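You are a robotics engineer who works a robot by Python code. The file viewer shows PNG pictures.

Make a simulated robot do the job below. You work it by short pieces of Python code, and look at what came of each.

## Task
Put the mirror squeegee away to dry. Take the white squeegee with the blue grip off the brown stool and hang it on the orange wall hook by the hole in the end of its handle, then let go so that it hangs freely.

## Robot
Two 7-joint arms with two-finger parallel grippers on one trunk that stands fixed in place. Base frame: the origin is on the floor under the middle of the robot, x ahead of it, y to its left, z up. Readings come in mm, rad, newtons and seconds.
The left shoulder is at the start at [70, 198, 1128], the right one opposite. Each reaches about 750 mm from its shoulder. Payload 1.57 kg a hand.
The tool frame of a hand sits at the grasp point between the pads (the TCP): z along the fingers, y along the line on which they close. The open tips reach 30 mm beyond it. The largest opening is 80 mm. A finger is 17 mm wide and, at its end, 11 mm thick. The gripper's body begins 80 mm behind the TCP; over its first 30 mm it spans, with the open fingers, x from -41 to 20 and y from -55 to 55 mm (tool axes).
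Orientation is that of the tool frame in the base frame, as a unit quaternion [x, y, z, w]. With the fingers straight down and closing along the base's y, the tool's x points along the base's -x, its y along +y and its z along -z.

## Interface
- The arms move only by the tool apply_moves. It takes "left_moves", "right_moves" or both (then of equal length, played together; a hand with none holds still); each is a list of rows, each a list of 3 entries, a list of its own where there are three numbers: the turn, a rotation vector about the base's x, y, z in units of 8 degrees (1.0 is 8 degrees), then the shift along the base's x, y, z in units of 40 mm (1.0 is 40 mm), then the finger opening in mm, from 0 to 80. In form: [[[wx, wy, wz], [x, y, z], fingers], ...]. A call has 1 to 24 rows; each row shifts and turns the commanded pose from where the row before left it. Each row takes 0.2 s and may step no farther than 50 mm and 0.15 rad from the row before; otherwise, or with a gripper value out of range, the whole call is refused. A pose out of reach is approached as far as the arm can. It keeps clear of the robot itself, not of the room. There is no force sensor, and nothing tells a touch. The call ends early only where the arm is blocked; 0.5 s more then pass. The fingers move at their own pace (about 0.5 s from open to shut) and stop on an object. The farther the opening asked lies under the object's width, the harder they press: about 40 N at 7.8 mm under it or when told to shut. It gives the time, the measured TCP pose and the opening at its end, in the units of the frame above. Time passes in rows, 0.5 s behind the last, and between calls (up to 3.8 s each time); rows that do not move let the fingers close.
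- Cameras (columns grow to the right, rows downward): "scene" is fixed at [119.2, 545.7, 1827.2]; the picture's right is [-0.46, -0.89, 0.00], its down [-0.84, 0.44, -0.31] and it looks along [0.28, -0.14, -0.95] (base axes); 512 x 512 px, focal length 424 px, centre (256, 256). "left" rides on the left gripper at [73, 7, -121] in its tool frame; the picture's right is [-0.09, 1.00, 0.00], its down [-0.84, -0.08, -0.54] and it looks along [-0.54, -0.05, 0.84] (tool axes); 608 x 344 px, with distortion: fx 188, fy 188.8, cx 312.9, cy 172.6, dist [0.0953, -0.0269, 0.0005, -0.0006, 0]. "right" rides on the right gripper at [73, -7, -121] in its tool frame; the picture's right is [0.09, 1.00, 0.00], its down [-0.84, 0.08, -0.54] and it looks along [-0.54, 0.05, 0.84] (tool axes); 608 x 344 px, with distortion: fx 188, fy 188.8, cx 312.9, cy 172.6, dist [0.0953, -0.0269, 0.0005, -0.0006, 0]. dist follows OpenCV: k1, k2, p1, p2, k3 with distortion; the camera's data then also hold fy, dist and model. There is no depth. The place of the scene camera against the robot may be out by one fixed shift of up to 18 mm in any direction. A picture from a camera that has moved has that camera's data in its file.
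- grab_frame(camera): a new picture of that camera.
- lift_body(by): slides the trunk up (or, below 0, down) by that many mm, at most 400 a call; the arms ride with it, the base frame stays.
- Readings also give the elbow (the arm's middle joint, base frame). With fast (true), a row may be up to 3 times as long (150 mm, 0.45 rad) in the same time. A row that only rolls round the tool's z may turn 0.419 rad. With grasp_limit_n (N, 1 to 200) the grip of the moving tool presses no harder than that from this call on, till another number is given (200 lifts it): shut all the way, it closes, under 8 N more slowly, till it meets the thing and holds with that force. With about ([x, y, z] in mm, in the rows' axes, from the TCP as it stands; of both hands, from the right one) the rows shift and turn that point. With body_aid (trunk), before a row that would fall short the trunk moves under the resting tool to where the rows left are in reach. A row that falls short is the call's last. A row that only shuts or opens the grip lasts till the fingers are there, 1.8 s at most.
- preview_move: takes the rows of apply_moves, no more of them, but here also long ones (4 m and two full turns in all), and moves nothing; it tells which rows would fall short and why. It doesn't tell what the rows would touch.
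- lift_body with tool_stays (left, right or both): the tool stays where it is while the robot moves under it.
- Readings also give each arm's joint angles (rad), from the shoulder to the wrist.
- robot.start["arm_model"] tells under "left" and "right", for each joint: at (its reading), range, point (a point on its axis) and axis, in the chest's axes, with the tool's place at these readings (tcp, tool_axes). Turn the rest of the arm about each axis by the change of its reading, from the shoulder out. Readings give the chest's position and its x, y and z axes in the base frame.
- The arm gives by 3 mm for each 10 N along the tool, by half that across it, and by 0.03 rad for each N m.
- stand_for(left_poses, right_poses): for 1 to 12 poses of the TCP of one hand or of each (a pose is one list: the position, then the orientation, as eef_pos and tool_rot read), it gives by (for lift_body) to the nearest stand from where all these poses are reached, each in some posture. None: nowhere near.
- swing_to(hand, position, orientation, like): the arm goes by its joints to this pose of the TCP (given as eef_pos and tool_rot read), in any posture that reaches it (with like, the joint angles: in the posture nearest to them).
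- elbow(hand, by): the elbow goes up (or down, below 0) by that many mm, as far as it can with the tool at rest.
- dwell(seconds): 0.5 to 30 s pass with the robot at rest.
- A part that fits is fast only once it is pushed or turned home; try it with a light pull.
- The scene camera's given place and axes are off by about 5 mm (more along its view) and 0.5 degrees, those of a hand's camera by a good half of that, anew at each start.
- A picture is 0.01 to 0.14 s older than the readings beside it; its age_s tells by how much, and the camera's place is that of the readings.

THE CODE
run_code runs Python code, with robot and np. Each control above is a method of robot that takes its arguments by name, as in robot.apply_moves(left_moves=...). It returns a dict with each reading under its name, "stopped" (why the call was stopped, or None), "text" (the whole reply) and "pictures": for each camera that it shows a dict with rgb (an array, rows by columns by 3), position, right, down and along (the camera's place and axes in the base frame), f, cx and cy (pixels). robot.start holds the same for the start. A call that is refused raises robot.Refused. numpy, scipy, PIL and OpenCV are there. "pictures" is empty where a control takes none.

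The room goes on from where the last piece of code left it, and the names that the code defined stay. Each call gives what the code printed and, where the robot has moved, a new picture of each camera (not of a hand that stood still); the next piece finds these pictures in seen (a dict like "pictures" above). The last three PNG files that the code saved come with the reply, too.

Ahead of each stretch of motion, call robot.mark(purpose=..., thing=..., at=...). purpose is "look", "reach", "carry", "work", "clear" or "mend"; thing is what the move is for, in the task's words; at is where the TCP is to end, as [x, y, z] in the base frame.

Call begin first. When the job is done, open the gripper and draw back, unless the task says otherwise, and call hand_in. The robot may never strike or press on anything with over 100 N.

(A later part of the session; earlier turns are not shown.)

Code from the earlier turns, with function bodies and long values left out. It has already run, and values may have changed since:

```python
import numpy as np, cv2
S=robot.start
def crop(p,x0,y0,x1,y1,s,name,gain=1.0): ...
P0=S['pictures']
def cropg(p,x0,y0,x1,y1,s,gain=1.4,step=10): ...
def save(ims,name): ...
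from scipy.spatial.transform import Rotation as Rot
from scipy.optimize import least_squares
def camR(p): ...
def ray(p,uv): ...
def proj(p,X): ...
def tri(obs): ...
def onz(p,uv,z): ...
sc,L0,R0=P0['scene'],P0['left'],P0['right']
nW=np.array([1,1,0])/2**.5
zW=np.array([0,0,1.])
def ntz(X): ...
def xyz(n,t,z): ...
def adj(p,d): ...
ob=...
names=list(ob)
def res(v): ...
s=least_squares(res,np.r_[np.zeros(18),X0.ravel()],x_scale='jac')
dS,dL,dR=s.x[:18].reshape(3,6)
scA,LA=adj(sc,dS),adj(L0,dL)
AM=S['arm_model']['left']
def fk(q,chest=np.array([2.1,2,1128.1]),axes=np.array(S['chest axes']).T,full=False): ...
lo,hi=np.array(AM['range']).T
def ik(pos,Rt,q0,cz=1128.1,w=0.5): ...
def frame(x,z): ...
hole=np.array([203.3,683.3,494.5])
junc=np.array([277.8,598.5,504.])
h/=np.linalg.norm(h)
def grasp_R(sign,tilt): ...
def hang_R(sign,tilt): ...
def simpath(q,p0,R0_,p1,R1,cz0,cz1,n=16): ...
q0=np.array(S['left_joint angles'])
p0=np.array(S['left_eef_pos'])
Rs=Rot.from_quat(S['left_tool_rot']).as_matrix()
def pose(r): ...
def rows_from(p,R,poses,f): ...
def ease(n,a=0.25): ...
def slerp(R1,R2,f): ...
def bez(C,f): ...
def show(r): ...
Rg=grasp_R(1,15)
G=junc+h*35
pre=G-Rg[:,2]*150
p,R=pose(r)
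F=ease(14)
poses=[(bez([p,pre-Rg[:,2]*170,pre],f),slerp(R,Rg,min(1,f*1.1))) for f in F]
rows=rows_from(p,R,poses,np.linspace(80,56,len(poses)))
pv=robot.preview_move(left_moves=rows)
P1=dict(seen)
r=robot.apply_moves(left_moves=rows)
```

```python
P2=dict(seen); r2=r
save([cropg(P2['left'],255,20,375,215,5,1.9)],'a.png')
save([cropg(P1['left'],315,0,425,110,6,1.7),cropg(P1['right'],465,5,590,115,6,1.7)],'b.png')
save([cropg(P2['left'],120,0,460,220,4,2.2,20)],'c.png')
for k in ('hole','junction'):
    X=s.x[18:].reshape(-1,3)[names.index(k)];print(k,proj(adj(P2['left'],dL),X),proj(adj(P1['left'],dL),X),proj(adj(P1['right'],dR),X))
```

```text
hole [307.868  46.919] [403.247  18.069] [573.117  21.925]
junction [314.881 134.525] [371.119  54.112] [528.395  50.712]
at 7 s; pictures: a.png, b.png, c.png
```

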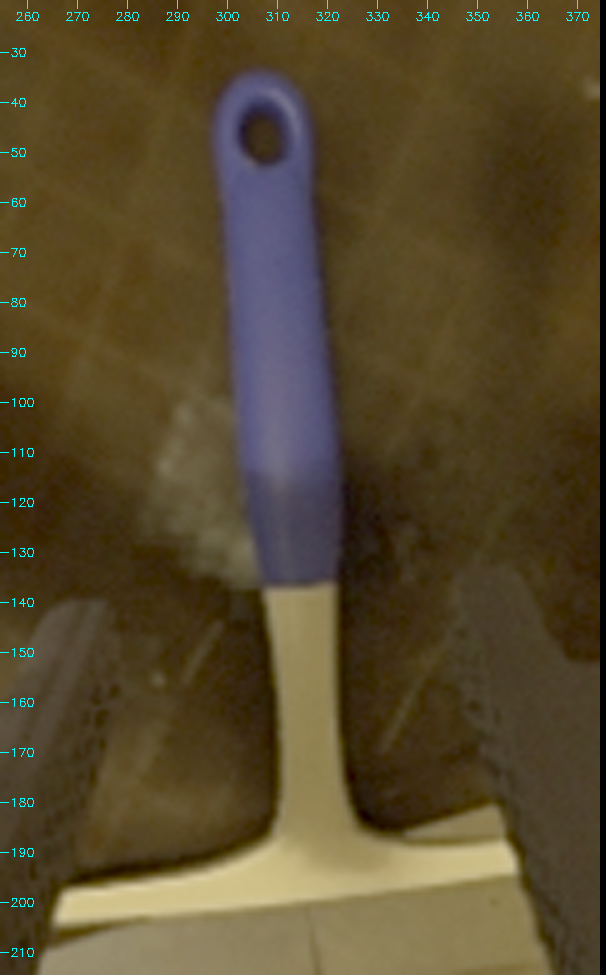

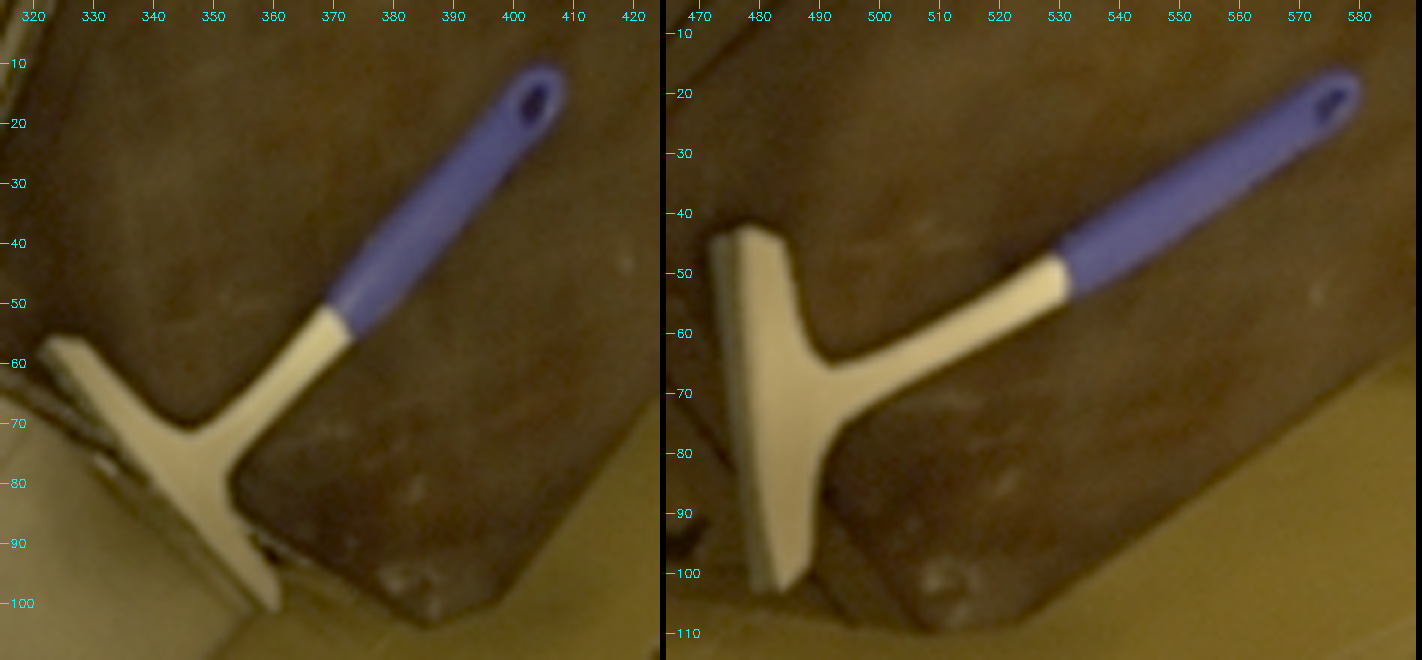

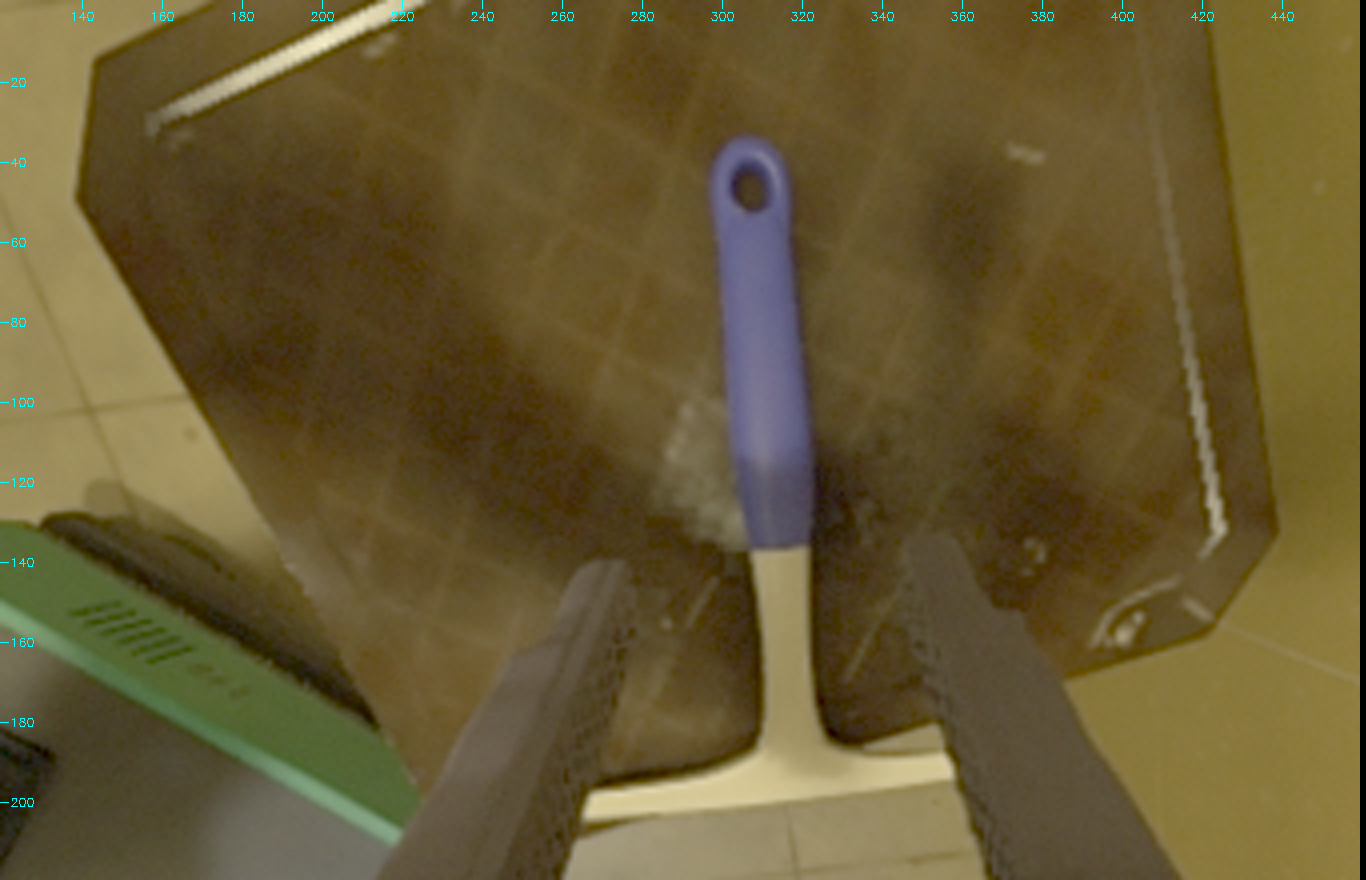

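```python
FR={'s':('s',sc),'l':('l',L0),'r':('r',R0),'l1':('l',P1['left']),'r1':('r',P1['right']),'l2':('l',P2['left'])}
ob['hole'].update(l1=(403.5,16.8),r1=(575,22),l2=(307,46))
ob['junction'].update(l1=(371,53.5),r1=(530.7,50.7),l2=(314.6,136.5))
ob['bladeA'].update(l1=(360,101),r1=(483.7,102.5))
ob['bladeB'].update(l1=(322,57),r1=(477,43))
ob['m1']=dict(l2=(375.5,38),l1=(418.7,43.3),r1=(573,53.5),l=(396.7,43.5),r=(518.7,51.3),s=(171,378))
ob['m3']=dict(l2=(378,138),s=(185.5,336.3),l1=(384,81),r1=(521,85))
ob['m4']=dict(l2=(285.7,155),s=(232,348.3))
ob['c1']=dict(l2=(438.5,131),s=(159,326),l1=(398,99.5),r1=(523.5,108.5))
ob['c2']=dict(l2=(422,157.5),s=(170.5,317.3),l1=(386,104.5),r1=(508,110))
SIG={'pad':1.5,'sink':1.2,'bladeA':1.2,'bladeB':1.2,'c1':1,'c2':1,'m3':1,'m1':.8,'hole':.7}
def BA(ob,FR,verbose=True,extra=None):
    names=list(ob);fr=list(FR)
    X0=np.array([tri([(FR[c][1],uv) for c,uv in ob[k].items()])[0] for k in names]);nf=len(fr)
    def cams_of(v):
        D={c:v[6*i:6*i+6] for i,c in enumerate('slr')}
        return {f:adj(FR[f][1],D[FR[f][0]]+v[18+6*j:24+6*j]) for j,f in enumerate(fr)}
    def res(v):
        r=[]
        for i,c in enumerate('slr'):
            d=v[6*i:6*i+6]; r+=list(d[:3]/(9 if c=='s' else 2.5))+list(d[3:]/(0.007 if c=='s' else 0.005))
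        for j,f in enumerate(fr):
            d=v[18+6*j:24+6*j]; k=0.05 if FR[f][0]=='s' else 1; r+=list(d[:3]/(0.5*k))+list(d[3:]/(0.002*k))
        C=cams_of(v);X=v[18+6*nf:].reshape(-1,3)
        for k,x in zip(names,X):
            for c,uv in ob[k].items(): r+=list((proj(C[c],x)-uv)/SIG.get(k,0.5))
            if k in('fA','fB','fC','fD'): r.append(x[2]/1.)
        return np.array(r)
    s=least_squares(res,np.r_[np.zeros(18+6*nf),X0.ravel()],x_scale='jac',loss='soft_l1',f_scale=2)
    sd=np.sqrt(np.diag(np.linalg.inv(s.jac.T@s.jac)))[18+6*nf:].reshape(-1,3);C=cams_of(s.x)
    X=dict(zip(names,s.x[18+6*nf:].reshape(-1,3)))
    if verbose:
        print(s.cost);print(s.x[:18].reshape(3,6))
        for k,e in zip(names,sd): print(k,X[k].round(1),ntz(X[k]).round(1),e.round(1),{c:round(float(np.linalg.norm(proj(C[c],X[k])-uv)),1) for c,uv in ob[k].items()})
    return X,s.x[:18].reshape(3,6),C
X,D,C=BA(ob,FR)
for uv in[(297.3,46),(317,46),(302,46),(312,46),(307,39.5),(307,52.7),(306.5,33.5),(299.8,75),(319,75),(302.2,105),(322,105),(307,137),(322,136)]: print(uv,ntz(onz(C['l2'],uv,495)).round(1))
```

```text
15.789600500458889
[[11.294  2.483 15.286 -0.008  0.001  0.009]
 [ 0.375  1.265  1.17  -0.003  0.001  0.   ]
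 [-0.157 -0.238 -0.875  0.001  0.001 -0.003]]
hole [203.3 681.4 500.3] [625.6 338.1 500.3] [2.1 2.3 4.1] {'s': 0.4, 'l': 0.1, 'r': 0.1, 'l1': 0.1, 'r1': 0.1, 'l2': 0.3}
junction [277.8 596.3 511.9] [618.1 225.2 511.9] [1.9 2.  3.2] {'s': 0.4, 'l': 0.1, 'r': 0.2, 'l1': 0.2, 'r1': 0.2, 'l2': 0.3}
bladeA [420.3 578.3 477.1] [706.1 111.7 477.1] [2.8 3.6 6.7] {'s': 0.4, 'l': 0.5, 'r': 0.7, 'l1': 0.3, 'r1': 0.7}
bladeB [270.9 447.9 504.5] [508.3 125.1 504.5] [2.4 3.  6. ] {'s': 0.3, 'l': 0.5, 'r': 0.4, 'l1': 0.5, 'r1': 0.1}
tip [ 401.4  747.9 1125.2] [ 812.7  245.  1125.2] [2.7 4.3 4.5] {'s': 0.0, 'l': 0.0}
pad [ 427.6  774.3 1151.6] [ 849.9  245.1 1151.6] [3.6 5.4 5.1] {'s': 0.1, 'l': 0.1}
fA [556.6 243.1   0.1] [ 565.5 -221.7    0.1] [3.8 3.4 1. ] {'s': 0.6, 'l': 0.7, 'r': 0.5}
fB [343.8  33.1   0. ] [ 266.5 -219.7    0. ] [3.9 3.5 1. ] {'s': 0.4, 'l': 0.6, 'r': 0.2}
fC [134.2 242.5  -0. ] [266.4  76.5  -0. ] [3.7 3.6 1. ] {'s': 0.6, 'l': 0.7}
fD [756.1 438.6   0. ] [ 844.7 -224.5    0. ] [4.  3.6 1. ] {'s': 0.3, 'l': 0.8, 'r': 0.4}
sink [352.  840.6 811.1] [843.3 345.5 811.1] [ 3.3  6.3 11.2] {'s': 0.3, 'l': 0.4}
scr [190.1 169.6 241.9] [254.3 -14.5 241.9] [3.2 3.  8.8] {'s': 0.3, 'r': 0.3}
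m1 [270.1 744.1 486. ] [717.1 335.2 486. ] [2.  2.7 4.8] {'l2': 0.2, 'l1': 0.1, 'r1': 0.5, 'l': 0.5, 'r': 0.5, 's': 0.2}
m3 [361.9 651.1 488.3] [716.3 204.5 488.3] [2.3 2.4 4.6] {'l2': 0.4, 's': 0.6, 'l1': 0.5, 'r1': 0.3}
m4 [259.6 543.  495.2] [567.5 200.4 495.2] [2.  2.6 7. ] {'l2': 0.2, 's': 0.3}
c1 [429.5 711.5 483.4] [806.8 199.4 483.4] [2.7 2.6 4.6] {'l2': 0.2, 's': 0.5, 'l1': 0.5, 'r1': 0.1}
c2 [439.9 668.5 483.9] [783.8 161.6 483.9] [2.7 2.5 4.6] {'l2': 0.6, 's': 0.7, 'l1': 0.7, 'r1': 0.8}
(297.3, 46) [612.8 341.7 495. ]
(317, 46) [638.6 337.7 495. ]
(302, 46) [618.9 340.8 495. ]
(312, 46) [632.  338.7 495. ]
(307, 39.5) [626.6 346.6 495. ]
(307, 52.7) [624.3 332.5 495. ]
(306.5, 33.5) [627.  352.9 495. ]
(299.8, 75) [610.  308.6 495. ]
(319, 75) [636.5 304.5 495. ]
(302.2, 105) [606.6 270.3 495. ]
(322, 105) [635.5 265.9 495. ]
(307, 137) [606.1 223.7 495. ]
(322, 136) [629.4 221.7 495. ]
at 7 s; pictures: none, as the robot has not moved
```

```python
hole,junc=X['hole'],X['junction']
h=hole-junc;h[2]=0;h/=np.linalg.norm(h)
ax=(hole-junc)/np.linalg.norm(hole-junc)
for c,a,b in [('l2',(265,204.7),(358,194.7)),('s',(200,308),(250,325.6)),('r1',(476.5,45),(482.5,100))]:
    N=np.cross(ray(C[c],a)[1],ray(C[c],b)[1]);d=np.cross(N,ax);d/=np.linalg.norm(d);print(c,ntz(d))
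p,R=pose(r2)
for uv,y in[((275,140),-28.1),((347,134),28.1)]:
    o,d=ray(C['l2'],uv);o=R.T@(o-p);d=R.T@d;print('tip',o+d*(y-o[1])/d[1])
Rg=Rot.from_rotvec(h*np.radians(0)).as_matrix()@grasp_R(1,15)
cont=junc+h*43;cont[2]=499
G=cont-Rg[:,2]*23
print(ntz(G))
robot.mark(purpose='reach',thing='white squeegee with the blue grip',at=G.tolist())
tgt=G-Rg[:,2]*45
rows=rows_from(p,R,[(p+(tgt-p)*f,slerp(R,Rg,f)) for f in ease(5)],50)
r=robot.apply_moves(left_moves=rows);show(r);r3=r
```

```text
l2 [-0.992  0.076  0.103]
s [ 0.782 -0.115 -0.612]
r1 [ 0.99  -0.078 -0.12 ]
tip [ 13.917 -28.1    15.562]
tip [10.664 28.1   22.696]
[620.518 262.129 521.216]
stopped None p [263.1 613.  564. ] ntz [619.496 247.417 564.   ] gap 50.1 q [0.213, 1.62, -0.939, 1.475, 1.45, -1.014, -0.878] elbow [378. 254. 940.] chest [1.7, 2.4, 947.8]
[[-0.629  0.757 -0.177]
 [ 0.732  0.653  0.194]
 [ 0.263 -0.007 -0.965]]
at 8 s; pictures: scene, left
```

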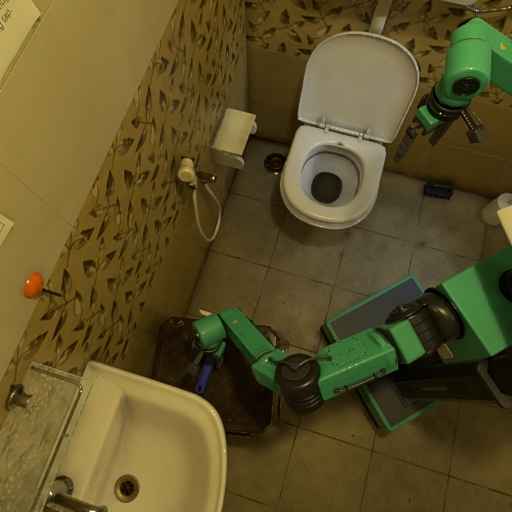

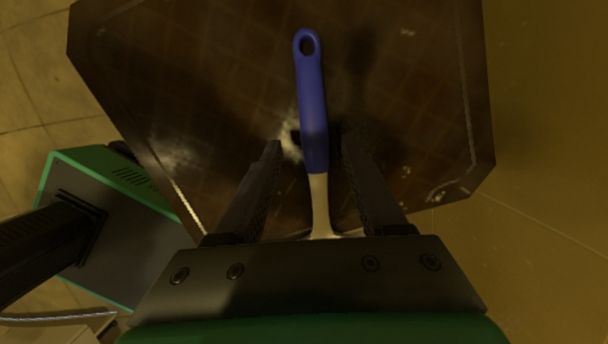

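```python
P3=dict(seen)
save([cropg(P3['left'],255,15,375,245,5,1.9)],'a.png')
save([cropg(P3['left'],340,10,510,220,5,2.2,10)],'b.png')
c3=adj(P3['left'],D[1])
for k in ('hole','junction','m1','m3','c1','c2','m4'): print(k,proj(c3,X[k]))
```

```text
hole [305.827  45.426]
junction [316.824 170.857]
m1 [406.018  32.196]
m3 [405.577 169.317]
c1 [492.418 160.331]
c2 [466.49  194.795]
m4 [277.958 192.682]
at 8 s; pictures: a.png, b.png
```

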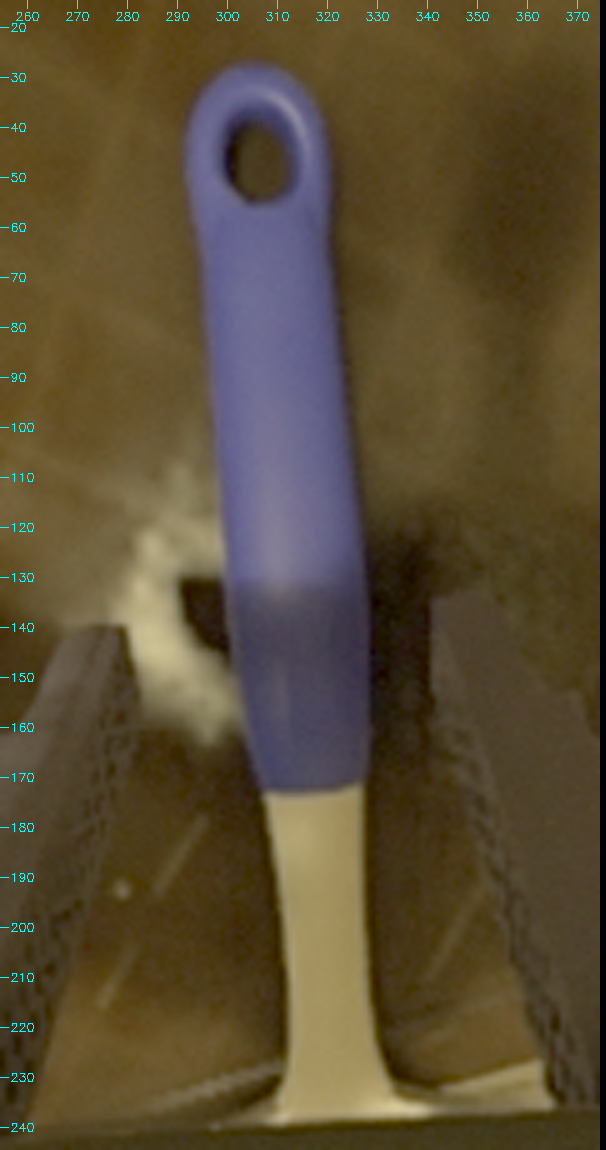

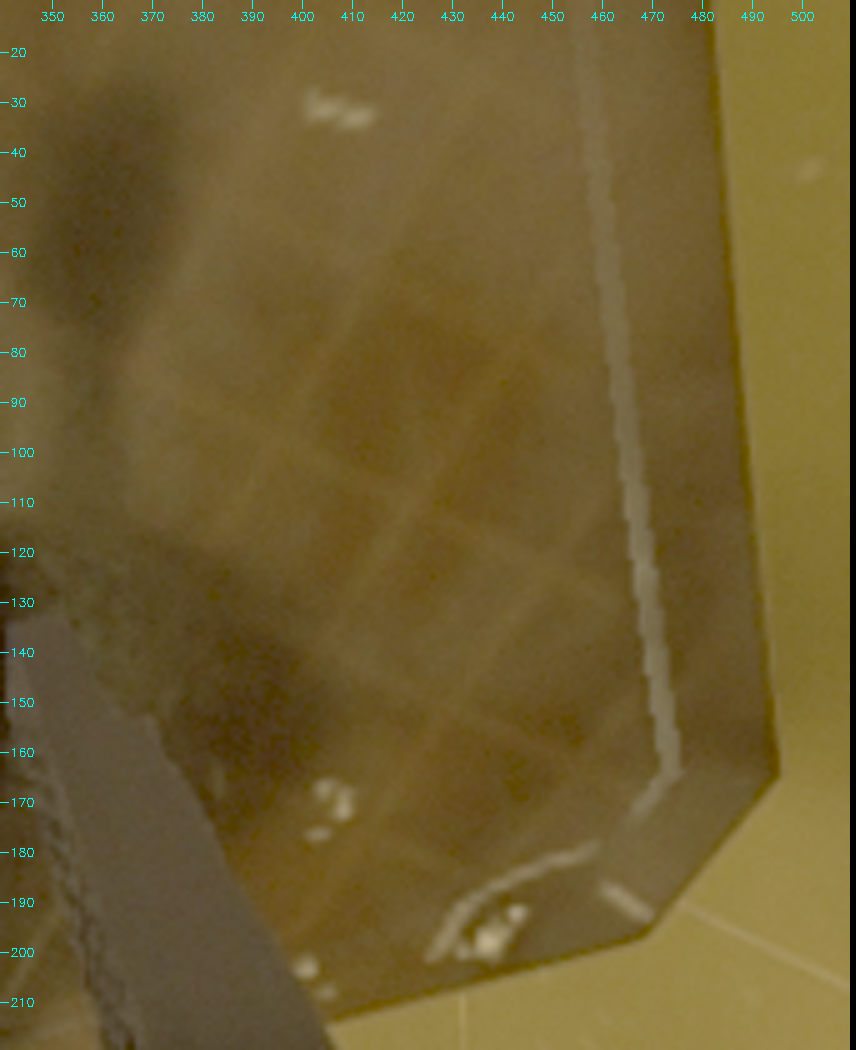

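```python
FR['l3']=('l',P3['left'])
ob['hole']['l3']=(306,46);ob['junction']['l3']=(317.3,172.5);ob['m1']['l3']=(407.5,31.8);ob['m3']['l3']=(406.7,169);ob['c1']['l3']=(495.5,164);ob['c2']['l3']=(468.7,197);ob['m4']['l3']=(279,192.3)
X,D,C=BA(ob,FR)
for uv in[(291.5,46),(320.7,46),(299,46),(313.5,46),(306,37),(306,55.7),(305.5,27),(296,80),(322.5,80),(299.5,125),(327,125),(302,150),(328.7,150)]: print(uv,ntz(onz(C['l3'],uv,499)).round(1))
```

```text
18.906054930087983
[[12.649  1.865 17.482 -0.009  0.     0.01 ]
 [ 0.192  1.216  1.759 -0.003  0.002  0.001]
 [ 0.195 -0.01  -1.09   0.001  0.001 -0.003]]
hole [204.1 680.4 503.1] [625.5 336.8 503.1] [1.9 2.1 3.6] {'s': 0.3, 'l': 0.1, 'r': 0.1, 'l1': 0.1, 'r1': 0.0, 'l2': 0.3, 'l3': 0.1}
junction [278.3 595.9 514.4] [618.1 224.6 514.4] [1.8 1.9 2.6] {'s': 0.4, 'l': 0.1, 'r': 0.3, 'l1': 0.2, 'r1': 0.2, 'l2': 0.4, 'l3': 0.2}
bladeA [420.2 577.8 479.7] [705.7 111.4 479.7] [2.8 3.5 6.5] {'s': 0.5, 'l': 0.5, 'r': 0.7, 'l1': 0.3, 'r1': 0.7}
bladeB [271.3 447.9 506.7] [508.6 124.9 506.7] [2.3 3.  5.9] {'s': 0.2, 'l': 0.6, 'r': 0.4, 'l1': 0.5, 'r1': 0.1}
tip [ 400.9  745.9 1126.3] [ 811.   244.  1126.3] [2.6 4.2 4.5] {'s': 0.0, 'l': 0.0}
pad [ 427.1  772.2 1152.6] [ 848.   244.  1152.6] [3.5 5.2 5. ] {'s': 0.1, 'l': 0.1}
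fA [557.  243.6   0.1] [ 566.1 -221.7    0.1] [3.8 3.3 1. ] {'s': 0.6, 'l': 0.7, 'r': 0.6}
fB [344.3  33.8   0. ] [ 267.3 -219.5    0. ] [3.8 3.3 1. ] {'s': 0.5, 'l': 0.6, 'r': 0.2}
fC [135.  242.9  -0. ] [267.2  76.3  -0. ] [3.6 3.5 1. ] {'s': 0.6, 'l': 0.6}
fD [756.4 438.9   0. ] [ 845.2 -224.5    0. ] [3.9 3.5 1. ] {'s': 0.2, 'l': 0.8, 'r': 0.3}
sink [352.  838.7 813.4] [841.9 344.1 813.4] [ 3.3  6.2 11.1] {'s': 0.4, 'l': 0.4}
scr [190.6 170.3 243.5] [255.2 -14.4 243.5] [3.1 2.9 8.8] {'s': 0.3, 'r': 0.3}
m1 [270.4 742.9 488.9] [716.5 334.1 488.9] [1.9 2.4 4.1] {'l2': 0.3, 'l1': 0.1, 'r1': 0.5, 'l': 0.5, 'r': 0.5, 's': 0.2, 'l3': 0.3}
m3 [361.8 651.4 488.9] [716.5 204.8 488.9] [2.2 2.  3.6] {'l2': 0.9, 's': 0.3, 'l1': 0.3, 'r1': 0.5, 'l3': 0.4}
m4 [260.2 542.1 491.1] [567.3 199.3 491.1] [1.9 2.3 4.3] {'l2': 0.3, 's': 0.4, 'l3': 0.1}
c1 [428.7 708.9 489. ] [804.3 198.1 489. ] [2.6 2.2 3.6] {'l2': 1.0, 's': 0.9, 'l1': 0.6, 'r1': 0.4, 'l3': 0.8}
c2 [439.3 667.4 487.4] [782.6 161.3 487.4] [2.6 2.  3.5] {'l2': 0.1, 's': 0.6, 'l1': 0.7, 'r1': 0.8, 'l3': 0.3}
(291.5, 46) [612.5 340.  499. ]
(320.7, 46) [638.2 335.6 499. ]
(299, 46) [619.1 338.9 499. ]
(313.5, 46) [631.9 336.7 499. ]
(306, 37) [626.4 344.2 499. ]
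(306, 55.7) [624.  330.7 499. ]
(305.5, 27) [627.2 351.2 499. ]
(296, 80) [611.3 313.3 499. ]
(322.5, 80) [636.1 309.2 499. ]
(299.5, 125) [606.9 272.8 499. ]
(327, 125) [634.8 268.3 499. ]
(302, 150) [604.8 247.  499. ]
(328.7, 150) [633.1 242.5 499. ]
at 8 s; pictures: none, as the robot has not moved
```

```python
p,R=pose(r3)
G=xyz(620.6,263,522)
robot.mark(purpose='reach',thing='white squeegee with the blue grip',at=G.tolist())
rows=rows_from(p,R,[(p+(G-p)*f,slerp(R,Rg,f)) for f in ease(4,0.4)],[48,46,44,44])
rows+=[[[0,0,0],[0,0,0],44],[[0,0,0],[0,0,0],0]]
r=robot.apply_moves(left_moves=rows);show(r);r4=r
```

```text
stopped None p [252.7 625.7 522.7] ntz [621.123 263.751 522.7  ] gap 26.4 q [0.19, 1.491, -0.955, 1.312, 1.419, -0.944, -0.927] elbow [382. 247. 910.] chest [1.7, 2.4, 947.8]
[[-0.641  0.749 -0.168]
 [ 0.724  0.663  0.193]
 [ 0.256  0.002 -0.967]]
at 11 s; pictures: scene, left
```

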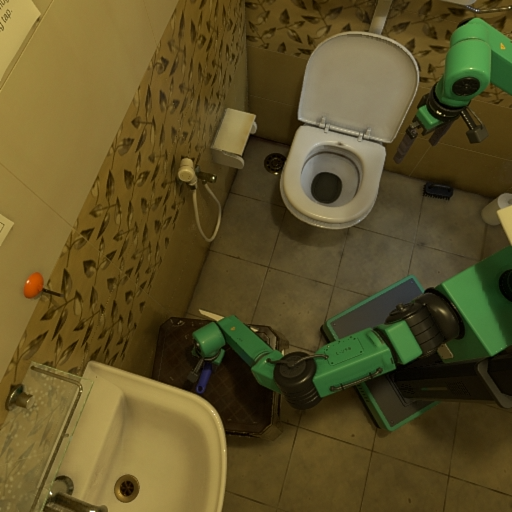

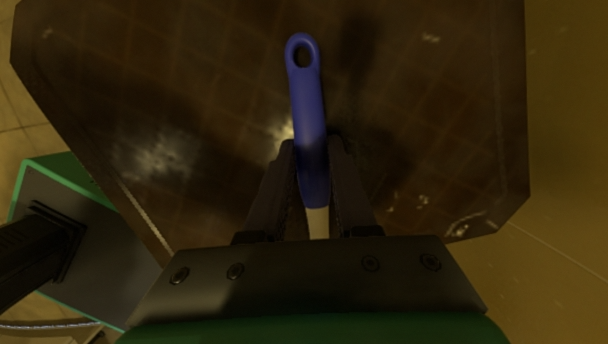

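```python
P4=dict(seen)
save([cropg(P4['left'],255,15,375,245,5,1.9)],'a.png')
save([cropg(sc,185,295,275,400,6),cropg(P4['scene'],185,295,275,400,6)],'b.png')
p,R=pose(r4);c4=adj(P4['left'],D[1])
T={k:R.T@(X[k]-p) for k in('hole','junction','bladeA','bladeB')};print(T)
print(proj(c4,X['hole']),proj(c4,X['junction']))
Rh=Rot.from_rotvec(zW*np.radians(-6)).as_matrix()@hang_R(1,10)
pend=xyz(715,205,1135)-Rh@T['hole']
def carry(n=24):
    out=[]
    for f in ease(n,0.2):
        g=np.clip((f-0.08)/0.92,0,1)
        out.append((bez([p,xyz(612,235,720),xyz(600,170,1000),pend],f),slerp(R,Rh,g)))
    return out
poses=carry();rows=rows_from(p,R,poses,0)
print(max(np.linalg.norm(x[0])*8 for x in rows),max(np.linalg.norm(x[1])*40 for x in rows))
q=np.array(r4['left_joint angles'])
for pp,RR in poses:
    q,e=ik(pp,RR,q,947.8);pts=fk(q,np.array([1.7,2.4,947.8]),full=True)[2]
    print(ntz(pp).round(),'hole',ntz(pp+RR@T['hole']).round(),'A',ntz(pp+RR@T['bladeA']).round(),'B',ntz(pp+RR@T['bladeB']).round(),'cam',ntz(pp+RR@[73,7,-121]).round(),'el',ntz(pts[3]).round(),q.round(2))
print(robot.preview_move(left_moves=rows)['text'])
```

```text
{'hole': array([65.703, -0.176, 37.635]), 'junction': array([-40.099,  -0.636,  -2.013]), 'bladeA': array([-153.058,   93.606,    4.275]), 'bladeB': array([-144.694, -103.93 ,  -21.949])}
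[304.103  53.689] [317.03  206.429]
6.284712238145314 32.64076330605823
[621. 263. 530.] hole [625. 336. 510.] A [705. 110. 487.] B [508. 124. 514.] cam [630. 302. 666.] el [382. 250. 911.] [ 0.2   1.5  -0.95  1.32  1.42 -0.96 -0.93]
[620. 261. 544.] hole [624. 334. 524.] A [705. 108. 501.] B [508. 122. 528.] cam [629. 300. 679.] el [382. 253. 924.] [ 0.2   1.55 -0.95  1.37  1.44 -0.97 -0.91]
[619. 257. 564.] hole [624. 330. 544.] A [704. 105. 521.] B [507. 119. 548.] cam [628. 297. 699.] el [380. 256. 941.] [ 0.2   1.62 -0.95  1.45  1.47 -0.99 -0.9 ]
[618. 253. 591.] hole [626. 326. 574.] A [698.  99. 546.] B [501. 120. 565.] cam [623. 287. 728.] el [375. 261. 970.] [ 0.2   1.74 -0.97  1.6   1.43 -0.96 -0.82]
[617. 248. 622.] hole [631. 321. 610.] A [689.  91. 573.] B [493. 125. 581.] cam [615. 274. 761.] el [ 367.  263. 1002.] [ 0.2   1.87 -1.    1.77  1.33 -0.93 -0.71]
[616. 242. 654.] hole [636. 315. 647.] A [681.  84. 601.] B [487. 130. 598.] cam [606. 261. 794.] el [ 356.  263. 1029.] [ 0.22  1.99 -1.02  1.92  1.23 -0.92 -0.63]
[615. 237. 686.] hole [640. 308. 685.] A [673.  77. 628.] B [483. 137. 616.] cam [597. 249. 826.] el [ 344.  261. 1053.] [ 0.24  2.09 -1.04  2.04  1.13 -0.92 -0.57]
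[615. 231. 718.] hole [644. 301. 722.] A [666.  71. 655.] B [482. 145. 634.] cam [589. 237. 857.] el [ 329.  260. 1073.] [ 0.27  2.19 -1.05  2.14  1.03 -0.93 -0.53]
[615. 226. 750.] hole [649. 293. 760.] A [660.  66. 681.] B [482. 153. 653.] cam [580. 226. 887.] el [ 314.  258. 1091.] [ 0.3   2.28 -1.05  2.23  0.95 -0.94 -0.51]
[616. 220. 782.] hole [653. 284. 798.] A [654.  62. 707.] B [485. 163. 672.] cam [571. 216. 916.] el [ 297.  256. 1105.] [ 0.34  2.37 -1.05  2.31  0.87 -0.95 -0.5 ]
[617. 215. 813.] hole [657. 276. 835.] A [650.  59. 731.] B [491. 173. 692.] cam [563. 207. 944.] el [ 280.  255. 1117.] [ 0.37  2.45 -1.06  2.37  0.79 -0.96 -0.5 ]
[618. 211. 843.] hole [661. 267. 872.] A [646.  57. 755.] B [498. 184. 713.] cam [556. 199. 970.] el [ 262.  254. 1126.] [ 0.41  2.52 -1.06  2.41  0.71 -0.95 -0.52]
[621. 207. 873.] hole [665. 258. 907.] A [645.  56. 778.] B [508. 195. 733.] cam [549. 192. 994.] el [ 246.  258. 1129.] [ 0.48  2.57 -1.08  2.44  0.62 -0.95 -0.56]
[624. 203. 901.] hole [669. 249. 941.] A [644.  57. 799.] B [521. 207. 754.] cam [ 543.  187. 1016.] el [ 231.  273. 1117.] [ 0.6   2.57 -1.11  2.45  0.54 -0.98 -0.65]
[628. 200. 928.] hole [673. 241. 973.] A [645.  58. 819.] B [535. 219. 775.] cam [ 539.  184. 1037.] el [ 218.  286. 1105.] [ 0.7   2.57 -1.14  2.45  0.45 -0.98 -0.74]
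[633. 198. 953.] hole [ 677.  233. 1004.] A [648.  61. 838.] B [552. 231. 797.] cam [ 536.  182. 1055.] el [ 209.  296. 1093.] [ 0.79  2.57 -1.17  2.44  0.35 -0.95 -0.82]
[639. 197. 977.] hole [ 682.  226. 1032.] A [653.  66. 855.] B [571. 243. 818.] cam [ 534.  182. 1071.] el [ 201.  304. 1083.] [ 0.86  2.57 -1.2   2.41  0.25 -0.9  -0.87]
[646. 196. 999.] hole [ 687.  219. 1058.] A [660.  71. 871.] B [592. 256. 838.] cam [ 534.  184. 1085.] el [ 196.  309. 1075.] [ 0.92  2.57 -1.22  2.36  0.14 -0.82 -0.9 ]
[ 654.  197. 1018.] hole [ 693.  214. 1081.] A [668.  78. 884.] B [616. 269. 858.] cam [ 536.  188. 1096.] el [ 195.  315. 1064.] [ 0.97  2.55 -1.25  2.29  0.01 -0.73 -0.91]
[ 663.  199. 1035.] hole [ 699.  210. 1101.] A [679.  87. 896.] B [641. 282. 878.] cam [ 540.  193. 1105.] el [ 197.  323. 1048.] [ 1.05  2.52 -1.29  2.21 -0.13 -0.63 -0.92]
[ 673.  201. 1048.] hole [ 704.  207. 1116.] A [690.  95. 904.] B [664. 293. 894.] cam [ 546.  200. 1110.] el [ 202.  330. 1028.] [ 1.14  2.47 -1.32  2.11 -0.27 -0.52 -0.92]
[ 680.  204. 1056.] hole [ 709.  206. 1126.] A [699. 103. 909.] B [683. 301. 906.] cam [ 551.  207. 1113.] el [ 209.  335. 1010.] [ 1.24  2.42 -1.35  2.03 -0.38 -0.44 -0.93]
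[ 686.  206. 1061.] hole [ 713.  205. 1132.] A [706. 108. 912.] B [696. 307. 913.] cam [ 555.  211. 1114.] el [215. 338. 994.] [ 1.32  2.38 -1.38  1.97 -0.47 -0.37 -0.93]
[ 689.  208. 1064.] hole [ 715.  205. 1135.] A [710. 111. 914.] B [704. 310. 917.] cam [ 558.  214. 1115.] el [219. 339. 985.] [ 1.37  2.36 -1.4   1.93 -0.52 -0.33 -0.93]
every row is in reach
at 11 s; pictures: scene, a.png, b.png
```

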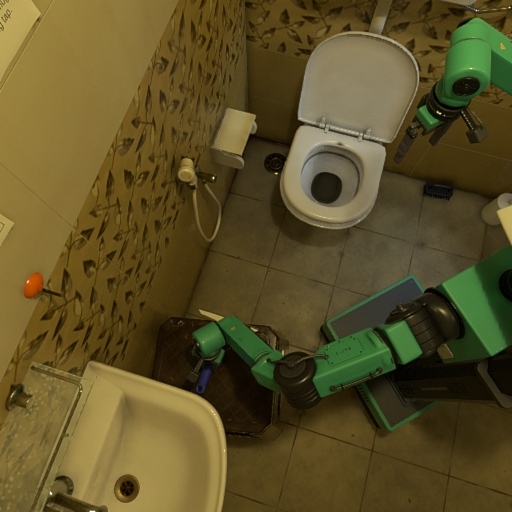

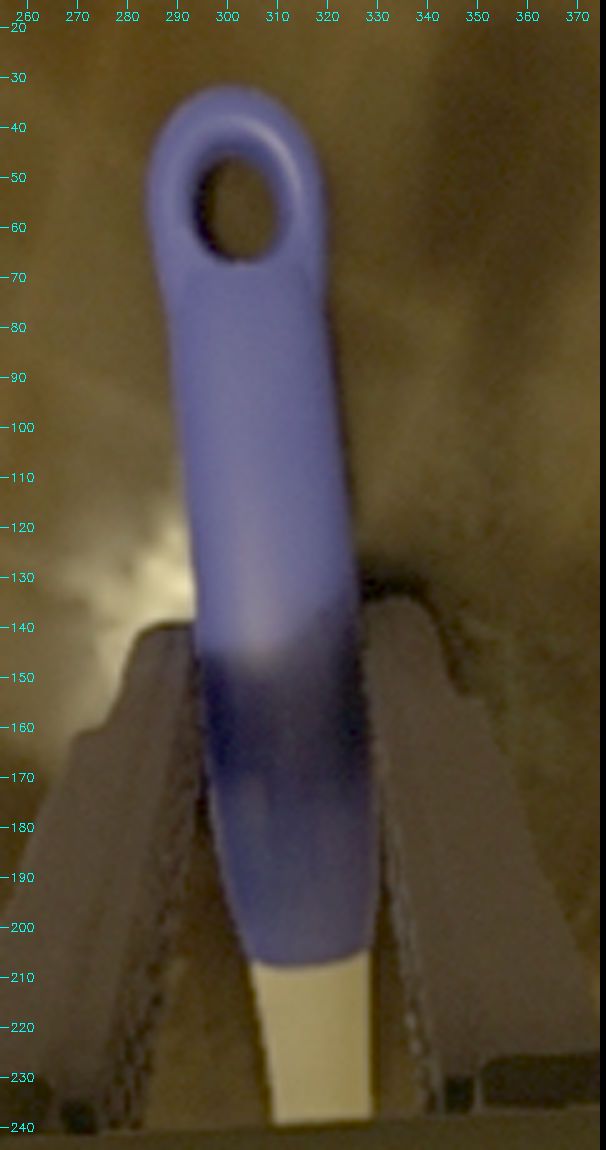

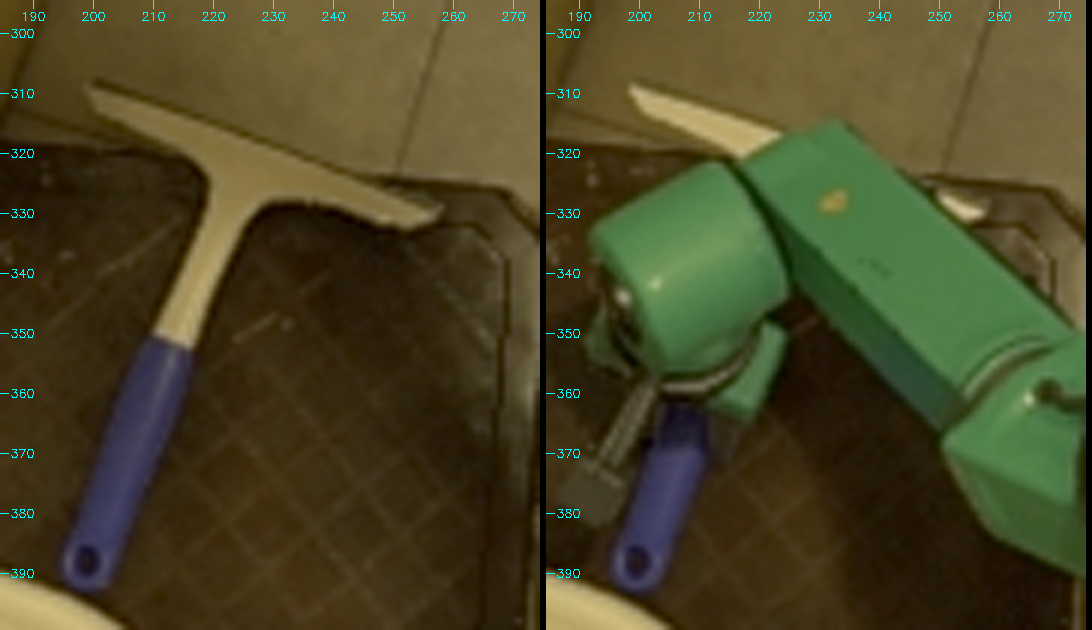

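```python
Rh=Rot.from_rotvec(zW*np.radians(-4)).as_matrix()@hang_R(1,11)
pend=xyz(735,205,1135)-Rh@T['hole']
poses=[(bez([p,xyz(622,222,690),xyz(665,160,990),pend],f),slerp(R,Rh,np.clip((f-0.08)/0.92,0,1))) for f in ease(24,0.2)]
rows=rows_from(p,R,poses,0)
pv=robot.preview_move(left_moves=rows);print(pv['text'])
if 'every row is in reach' in pv['text']:
    robot.mark(purpose='carry',thing='white squeegee to the orange wall hook',at=pend.tolist())
    r=robot.apply_moves(left_moves=rows);show(r);r5=r
```

```text
every row is in reach
stopped None p [ 355.9  648.3 1062.1] ntz [ 710.077  206.758 1062.1  ] gap 26.4 q [1.26, 2.3, -1.354, 1.861, -0.55, -0.393, -0.843] elbow [235. 333. 998.] chest [1.2, 2.3, 947.4]
[[-0.144  0.658  0.739]
 [-0.122 -0.753  0.647]
 [ 0.982  0.003  0.188]]
at 16 s; pictures: scene, left
```

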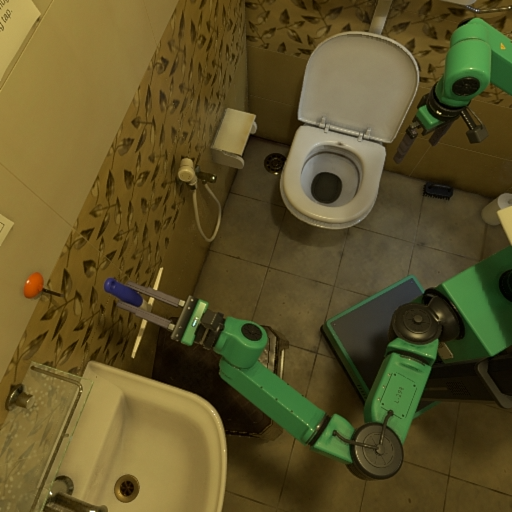

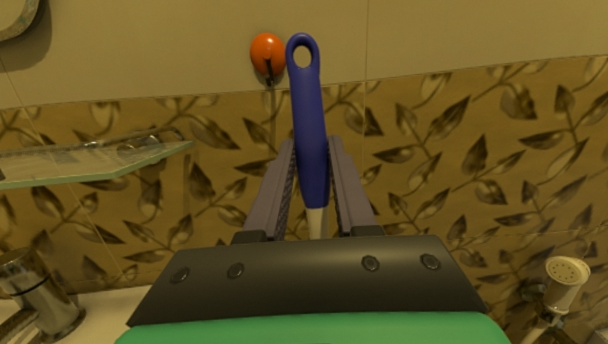

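```python
P5=dict(seen)
save([cropg(P5['left'],240,22,330,102,12,1.5)],'a.png')
save([cropg(P5['scene'],15,255,195,370,7,1.5)],'b.png')
save([cropg(P5['left'],0,0,608,344,2,1.5,20)],'c.png')
c5=adj(P5['left'],D[1])
print(proj(c5,X['tip']),proj(c5,X['pad']),ntz(c5['position']))
p,R=pose(r5)
for k in T: print(k,proj(C['s'],p+R@T[k]),ntz(p+R@T[k]))
```

```text
[266.136  80.174] [267.113  57.219] [ 578.1    206.873 1108.604]
hole [112.036 285.236] [ 734.635  205.503 1133.714]
junction [140.339 302.76 ] [ 715.674  206.897 1022.337]
bladeA [160.596 268.611] [736.716 110.691 912.874]
bladeB [132.382 359.19 ] [722.703 309.625 915.544]
at 16 s; pictures: a.png, b.png, c.png
```

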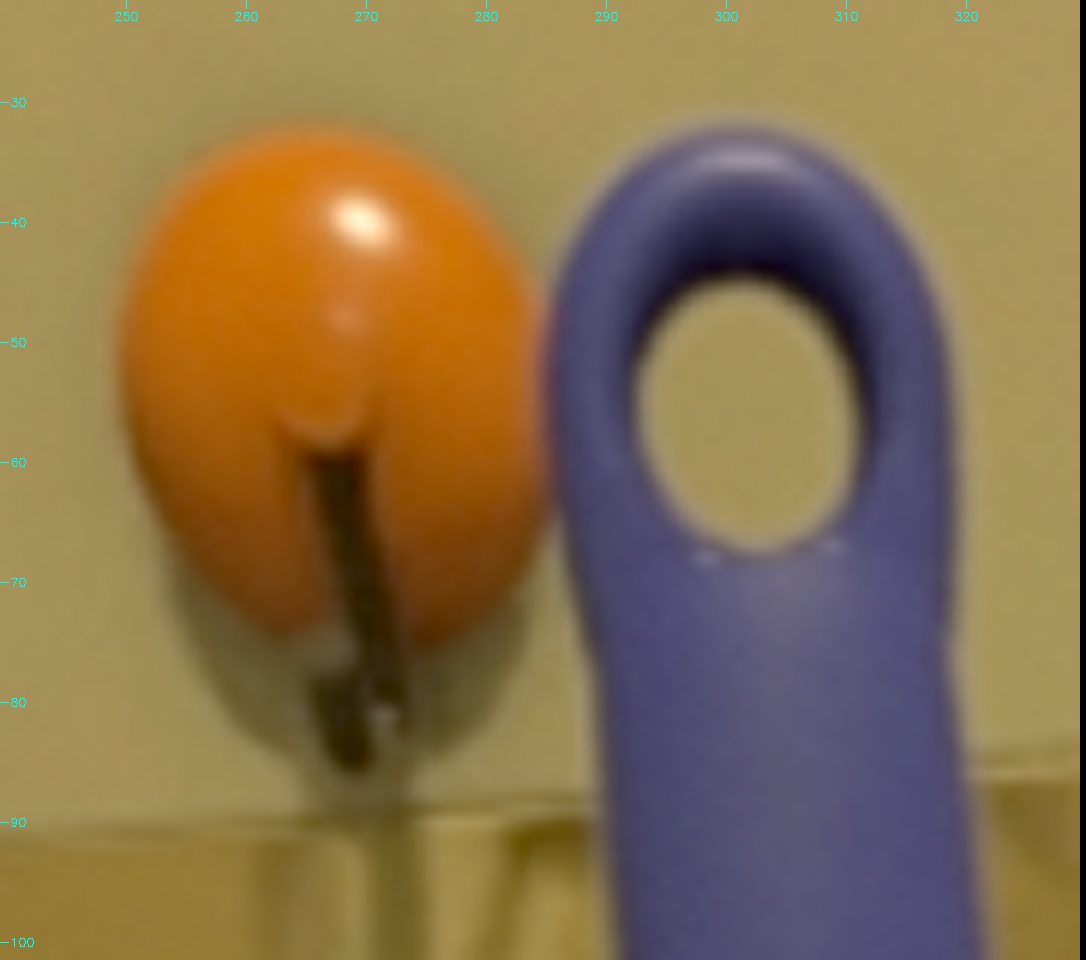

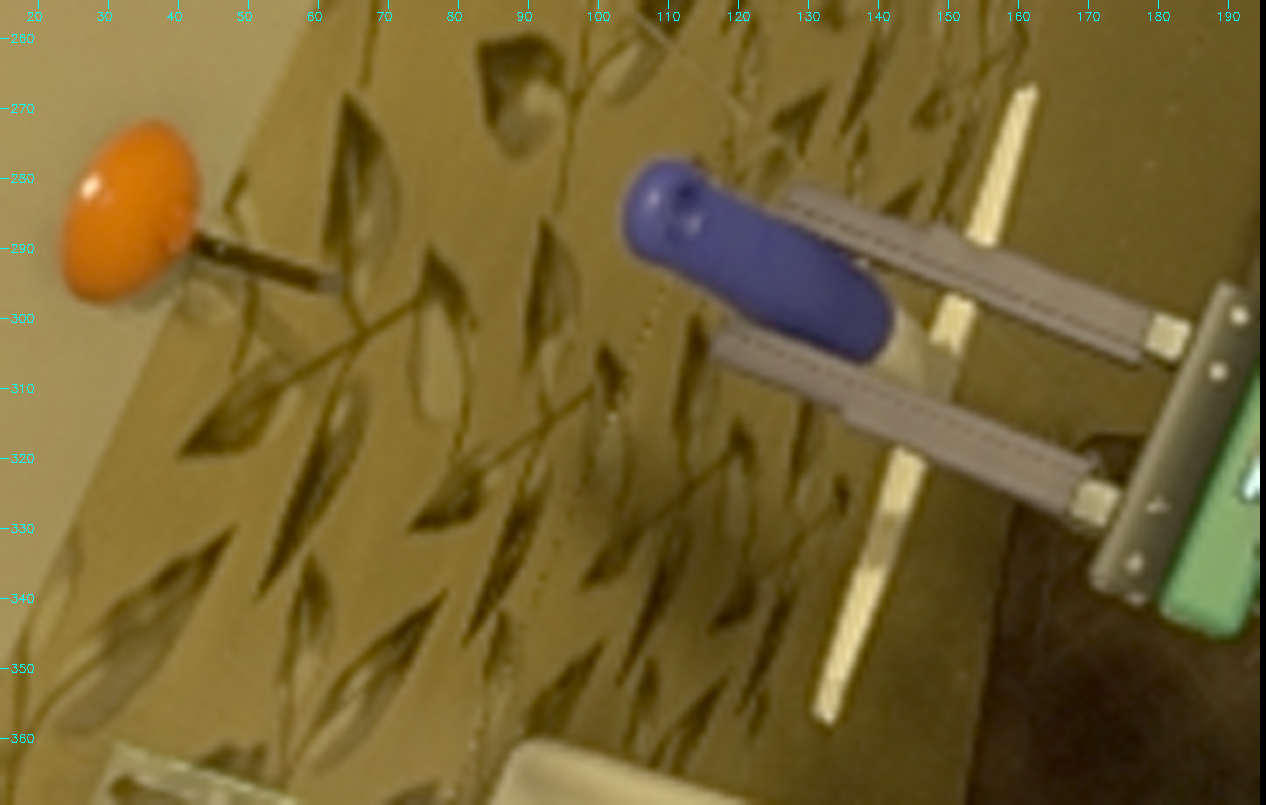

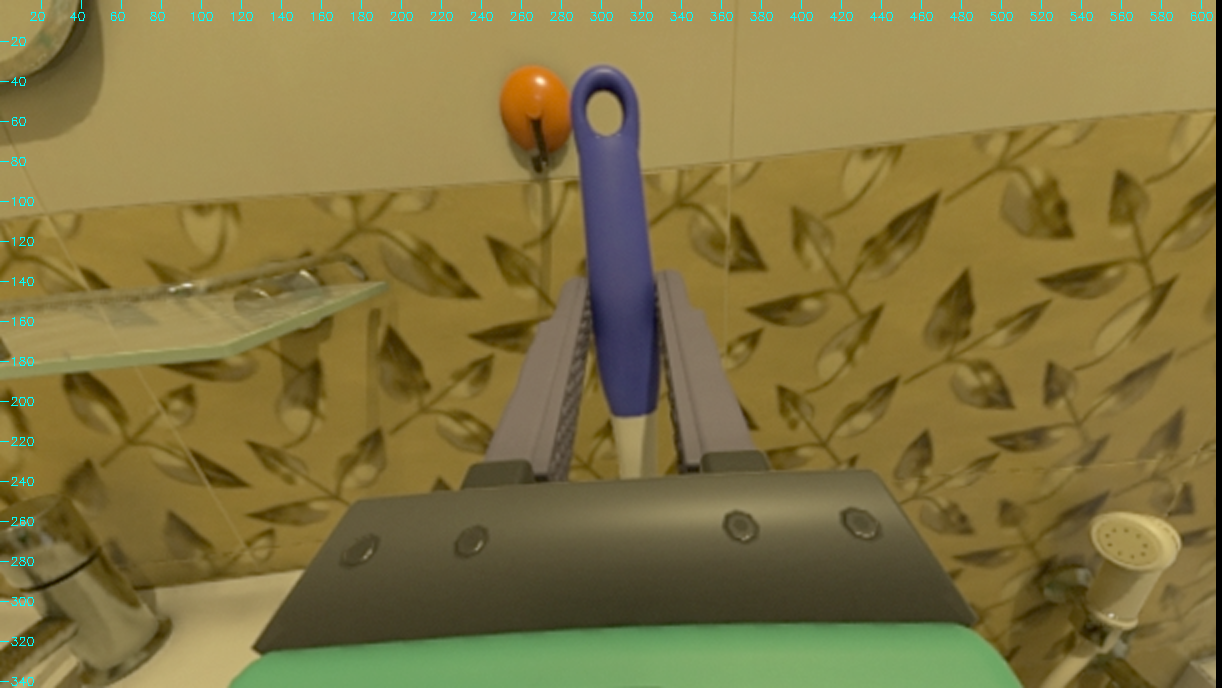

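```python
save([cropg(P5['left'],255,52,285,92,22,1.8,5),cropg(L0,540,138,580,172,22,1.8,5)],'a.png')
save([cropg(sc,55,210,95,250,12,1.3,5),cropg(L0,455,185,495,225,12,1.3,5),cropg(P5['left'],345,60,385,100,12,1.3,5)],'b.png')
sm=dict(sc);sm['rgb']=np.mean([x['scene']['rgb'].astype(float) for x in (P0,P1,P2,P3,P4,P5)],0)
save([cropg(sm,30,278,70,305,26,1.8,5)],'c.png')
```

```text
at 16 s; pictures: a.png, b.png, c.png
```

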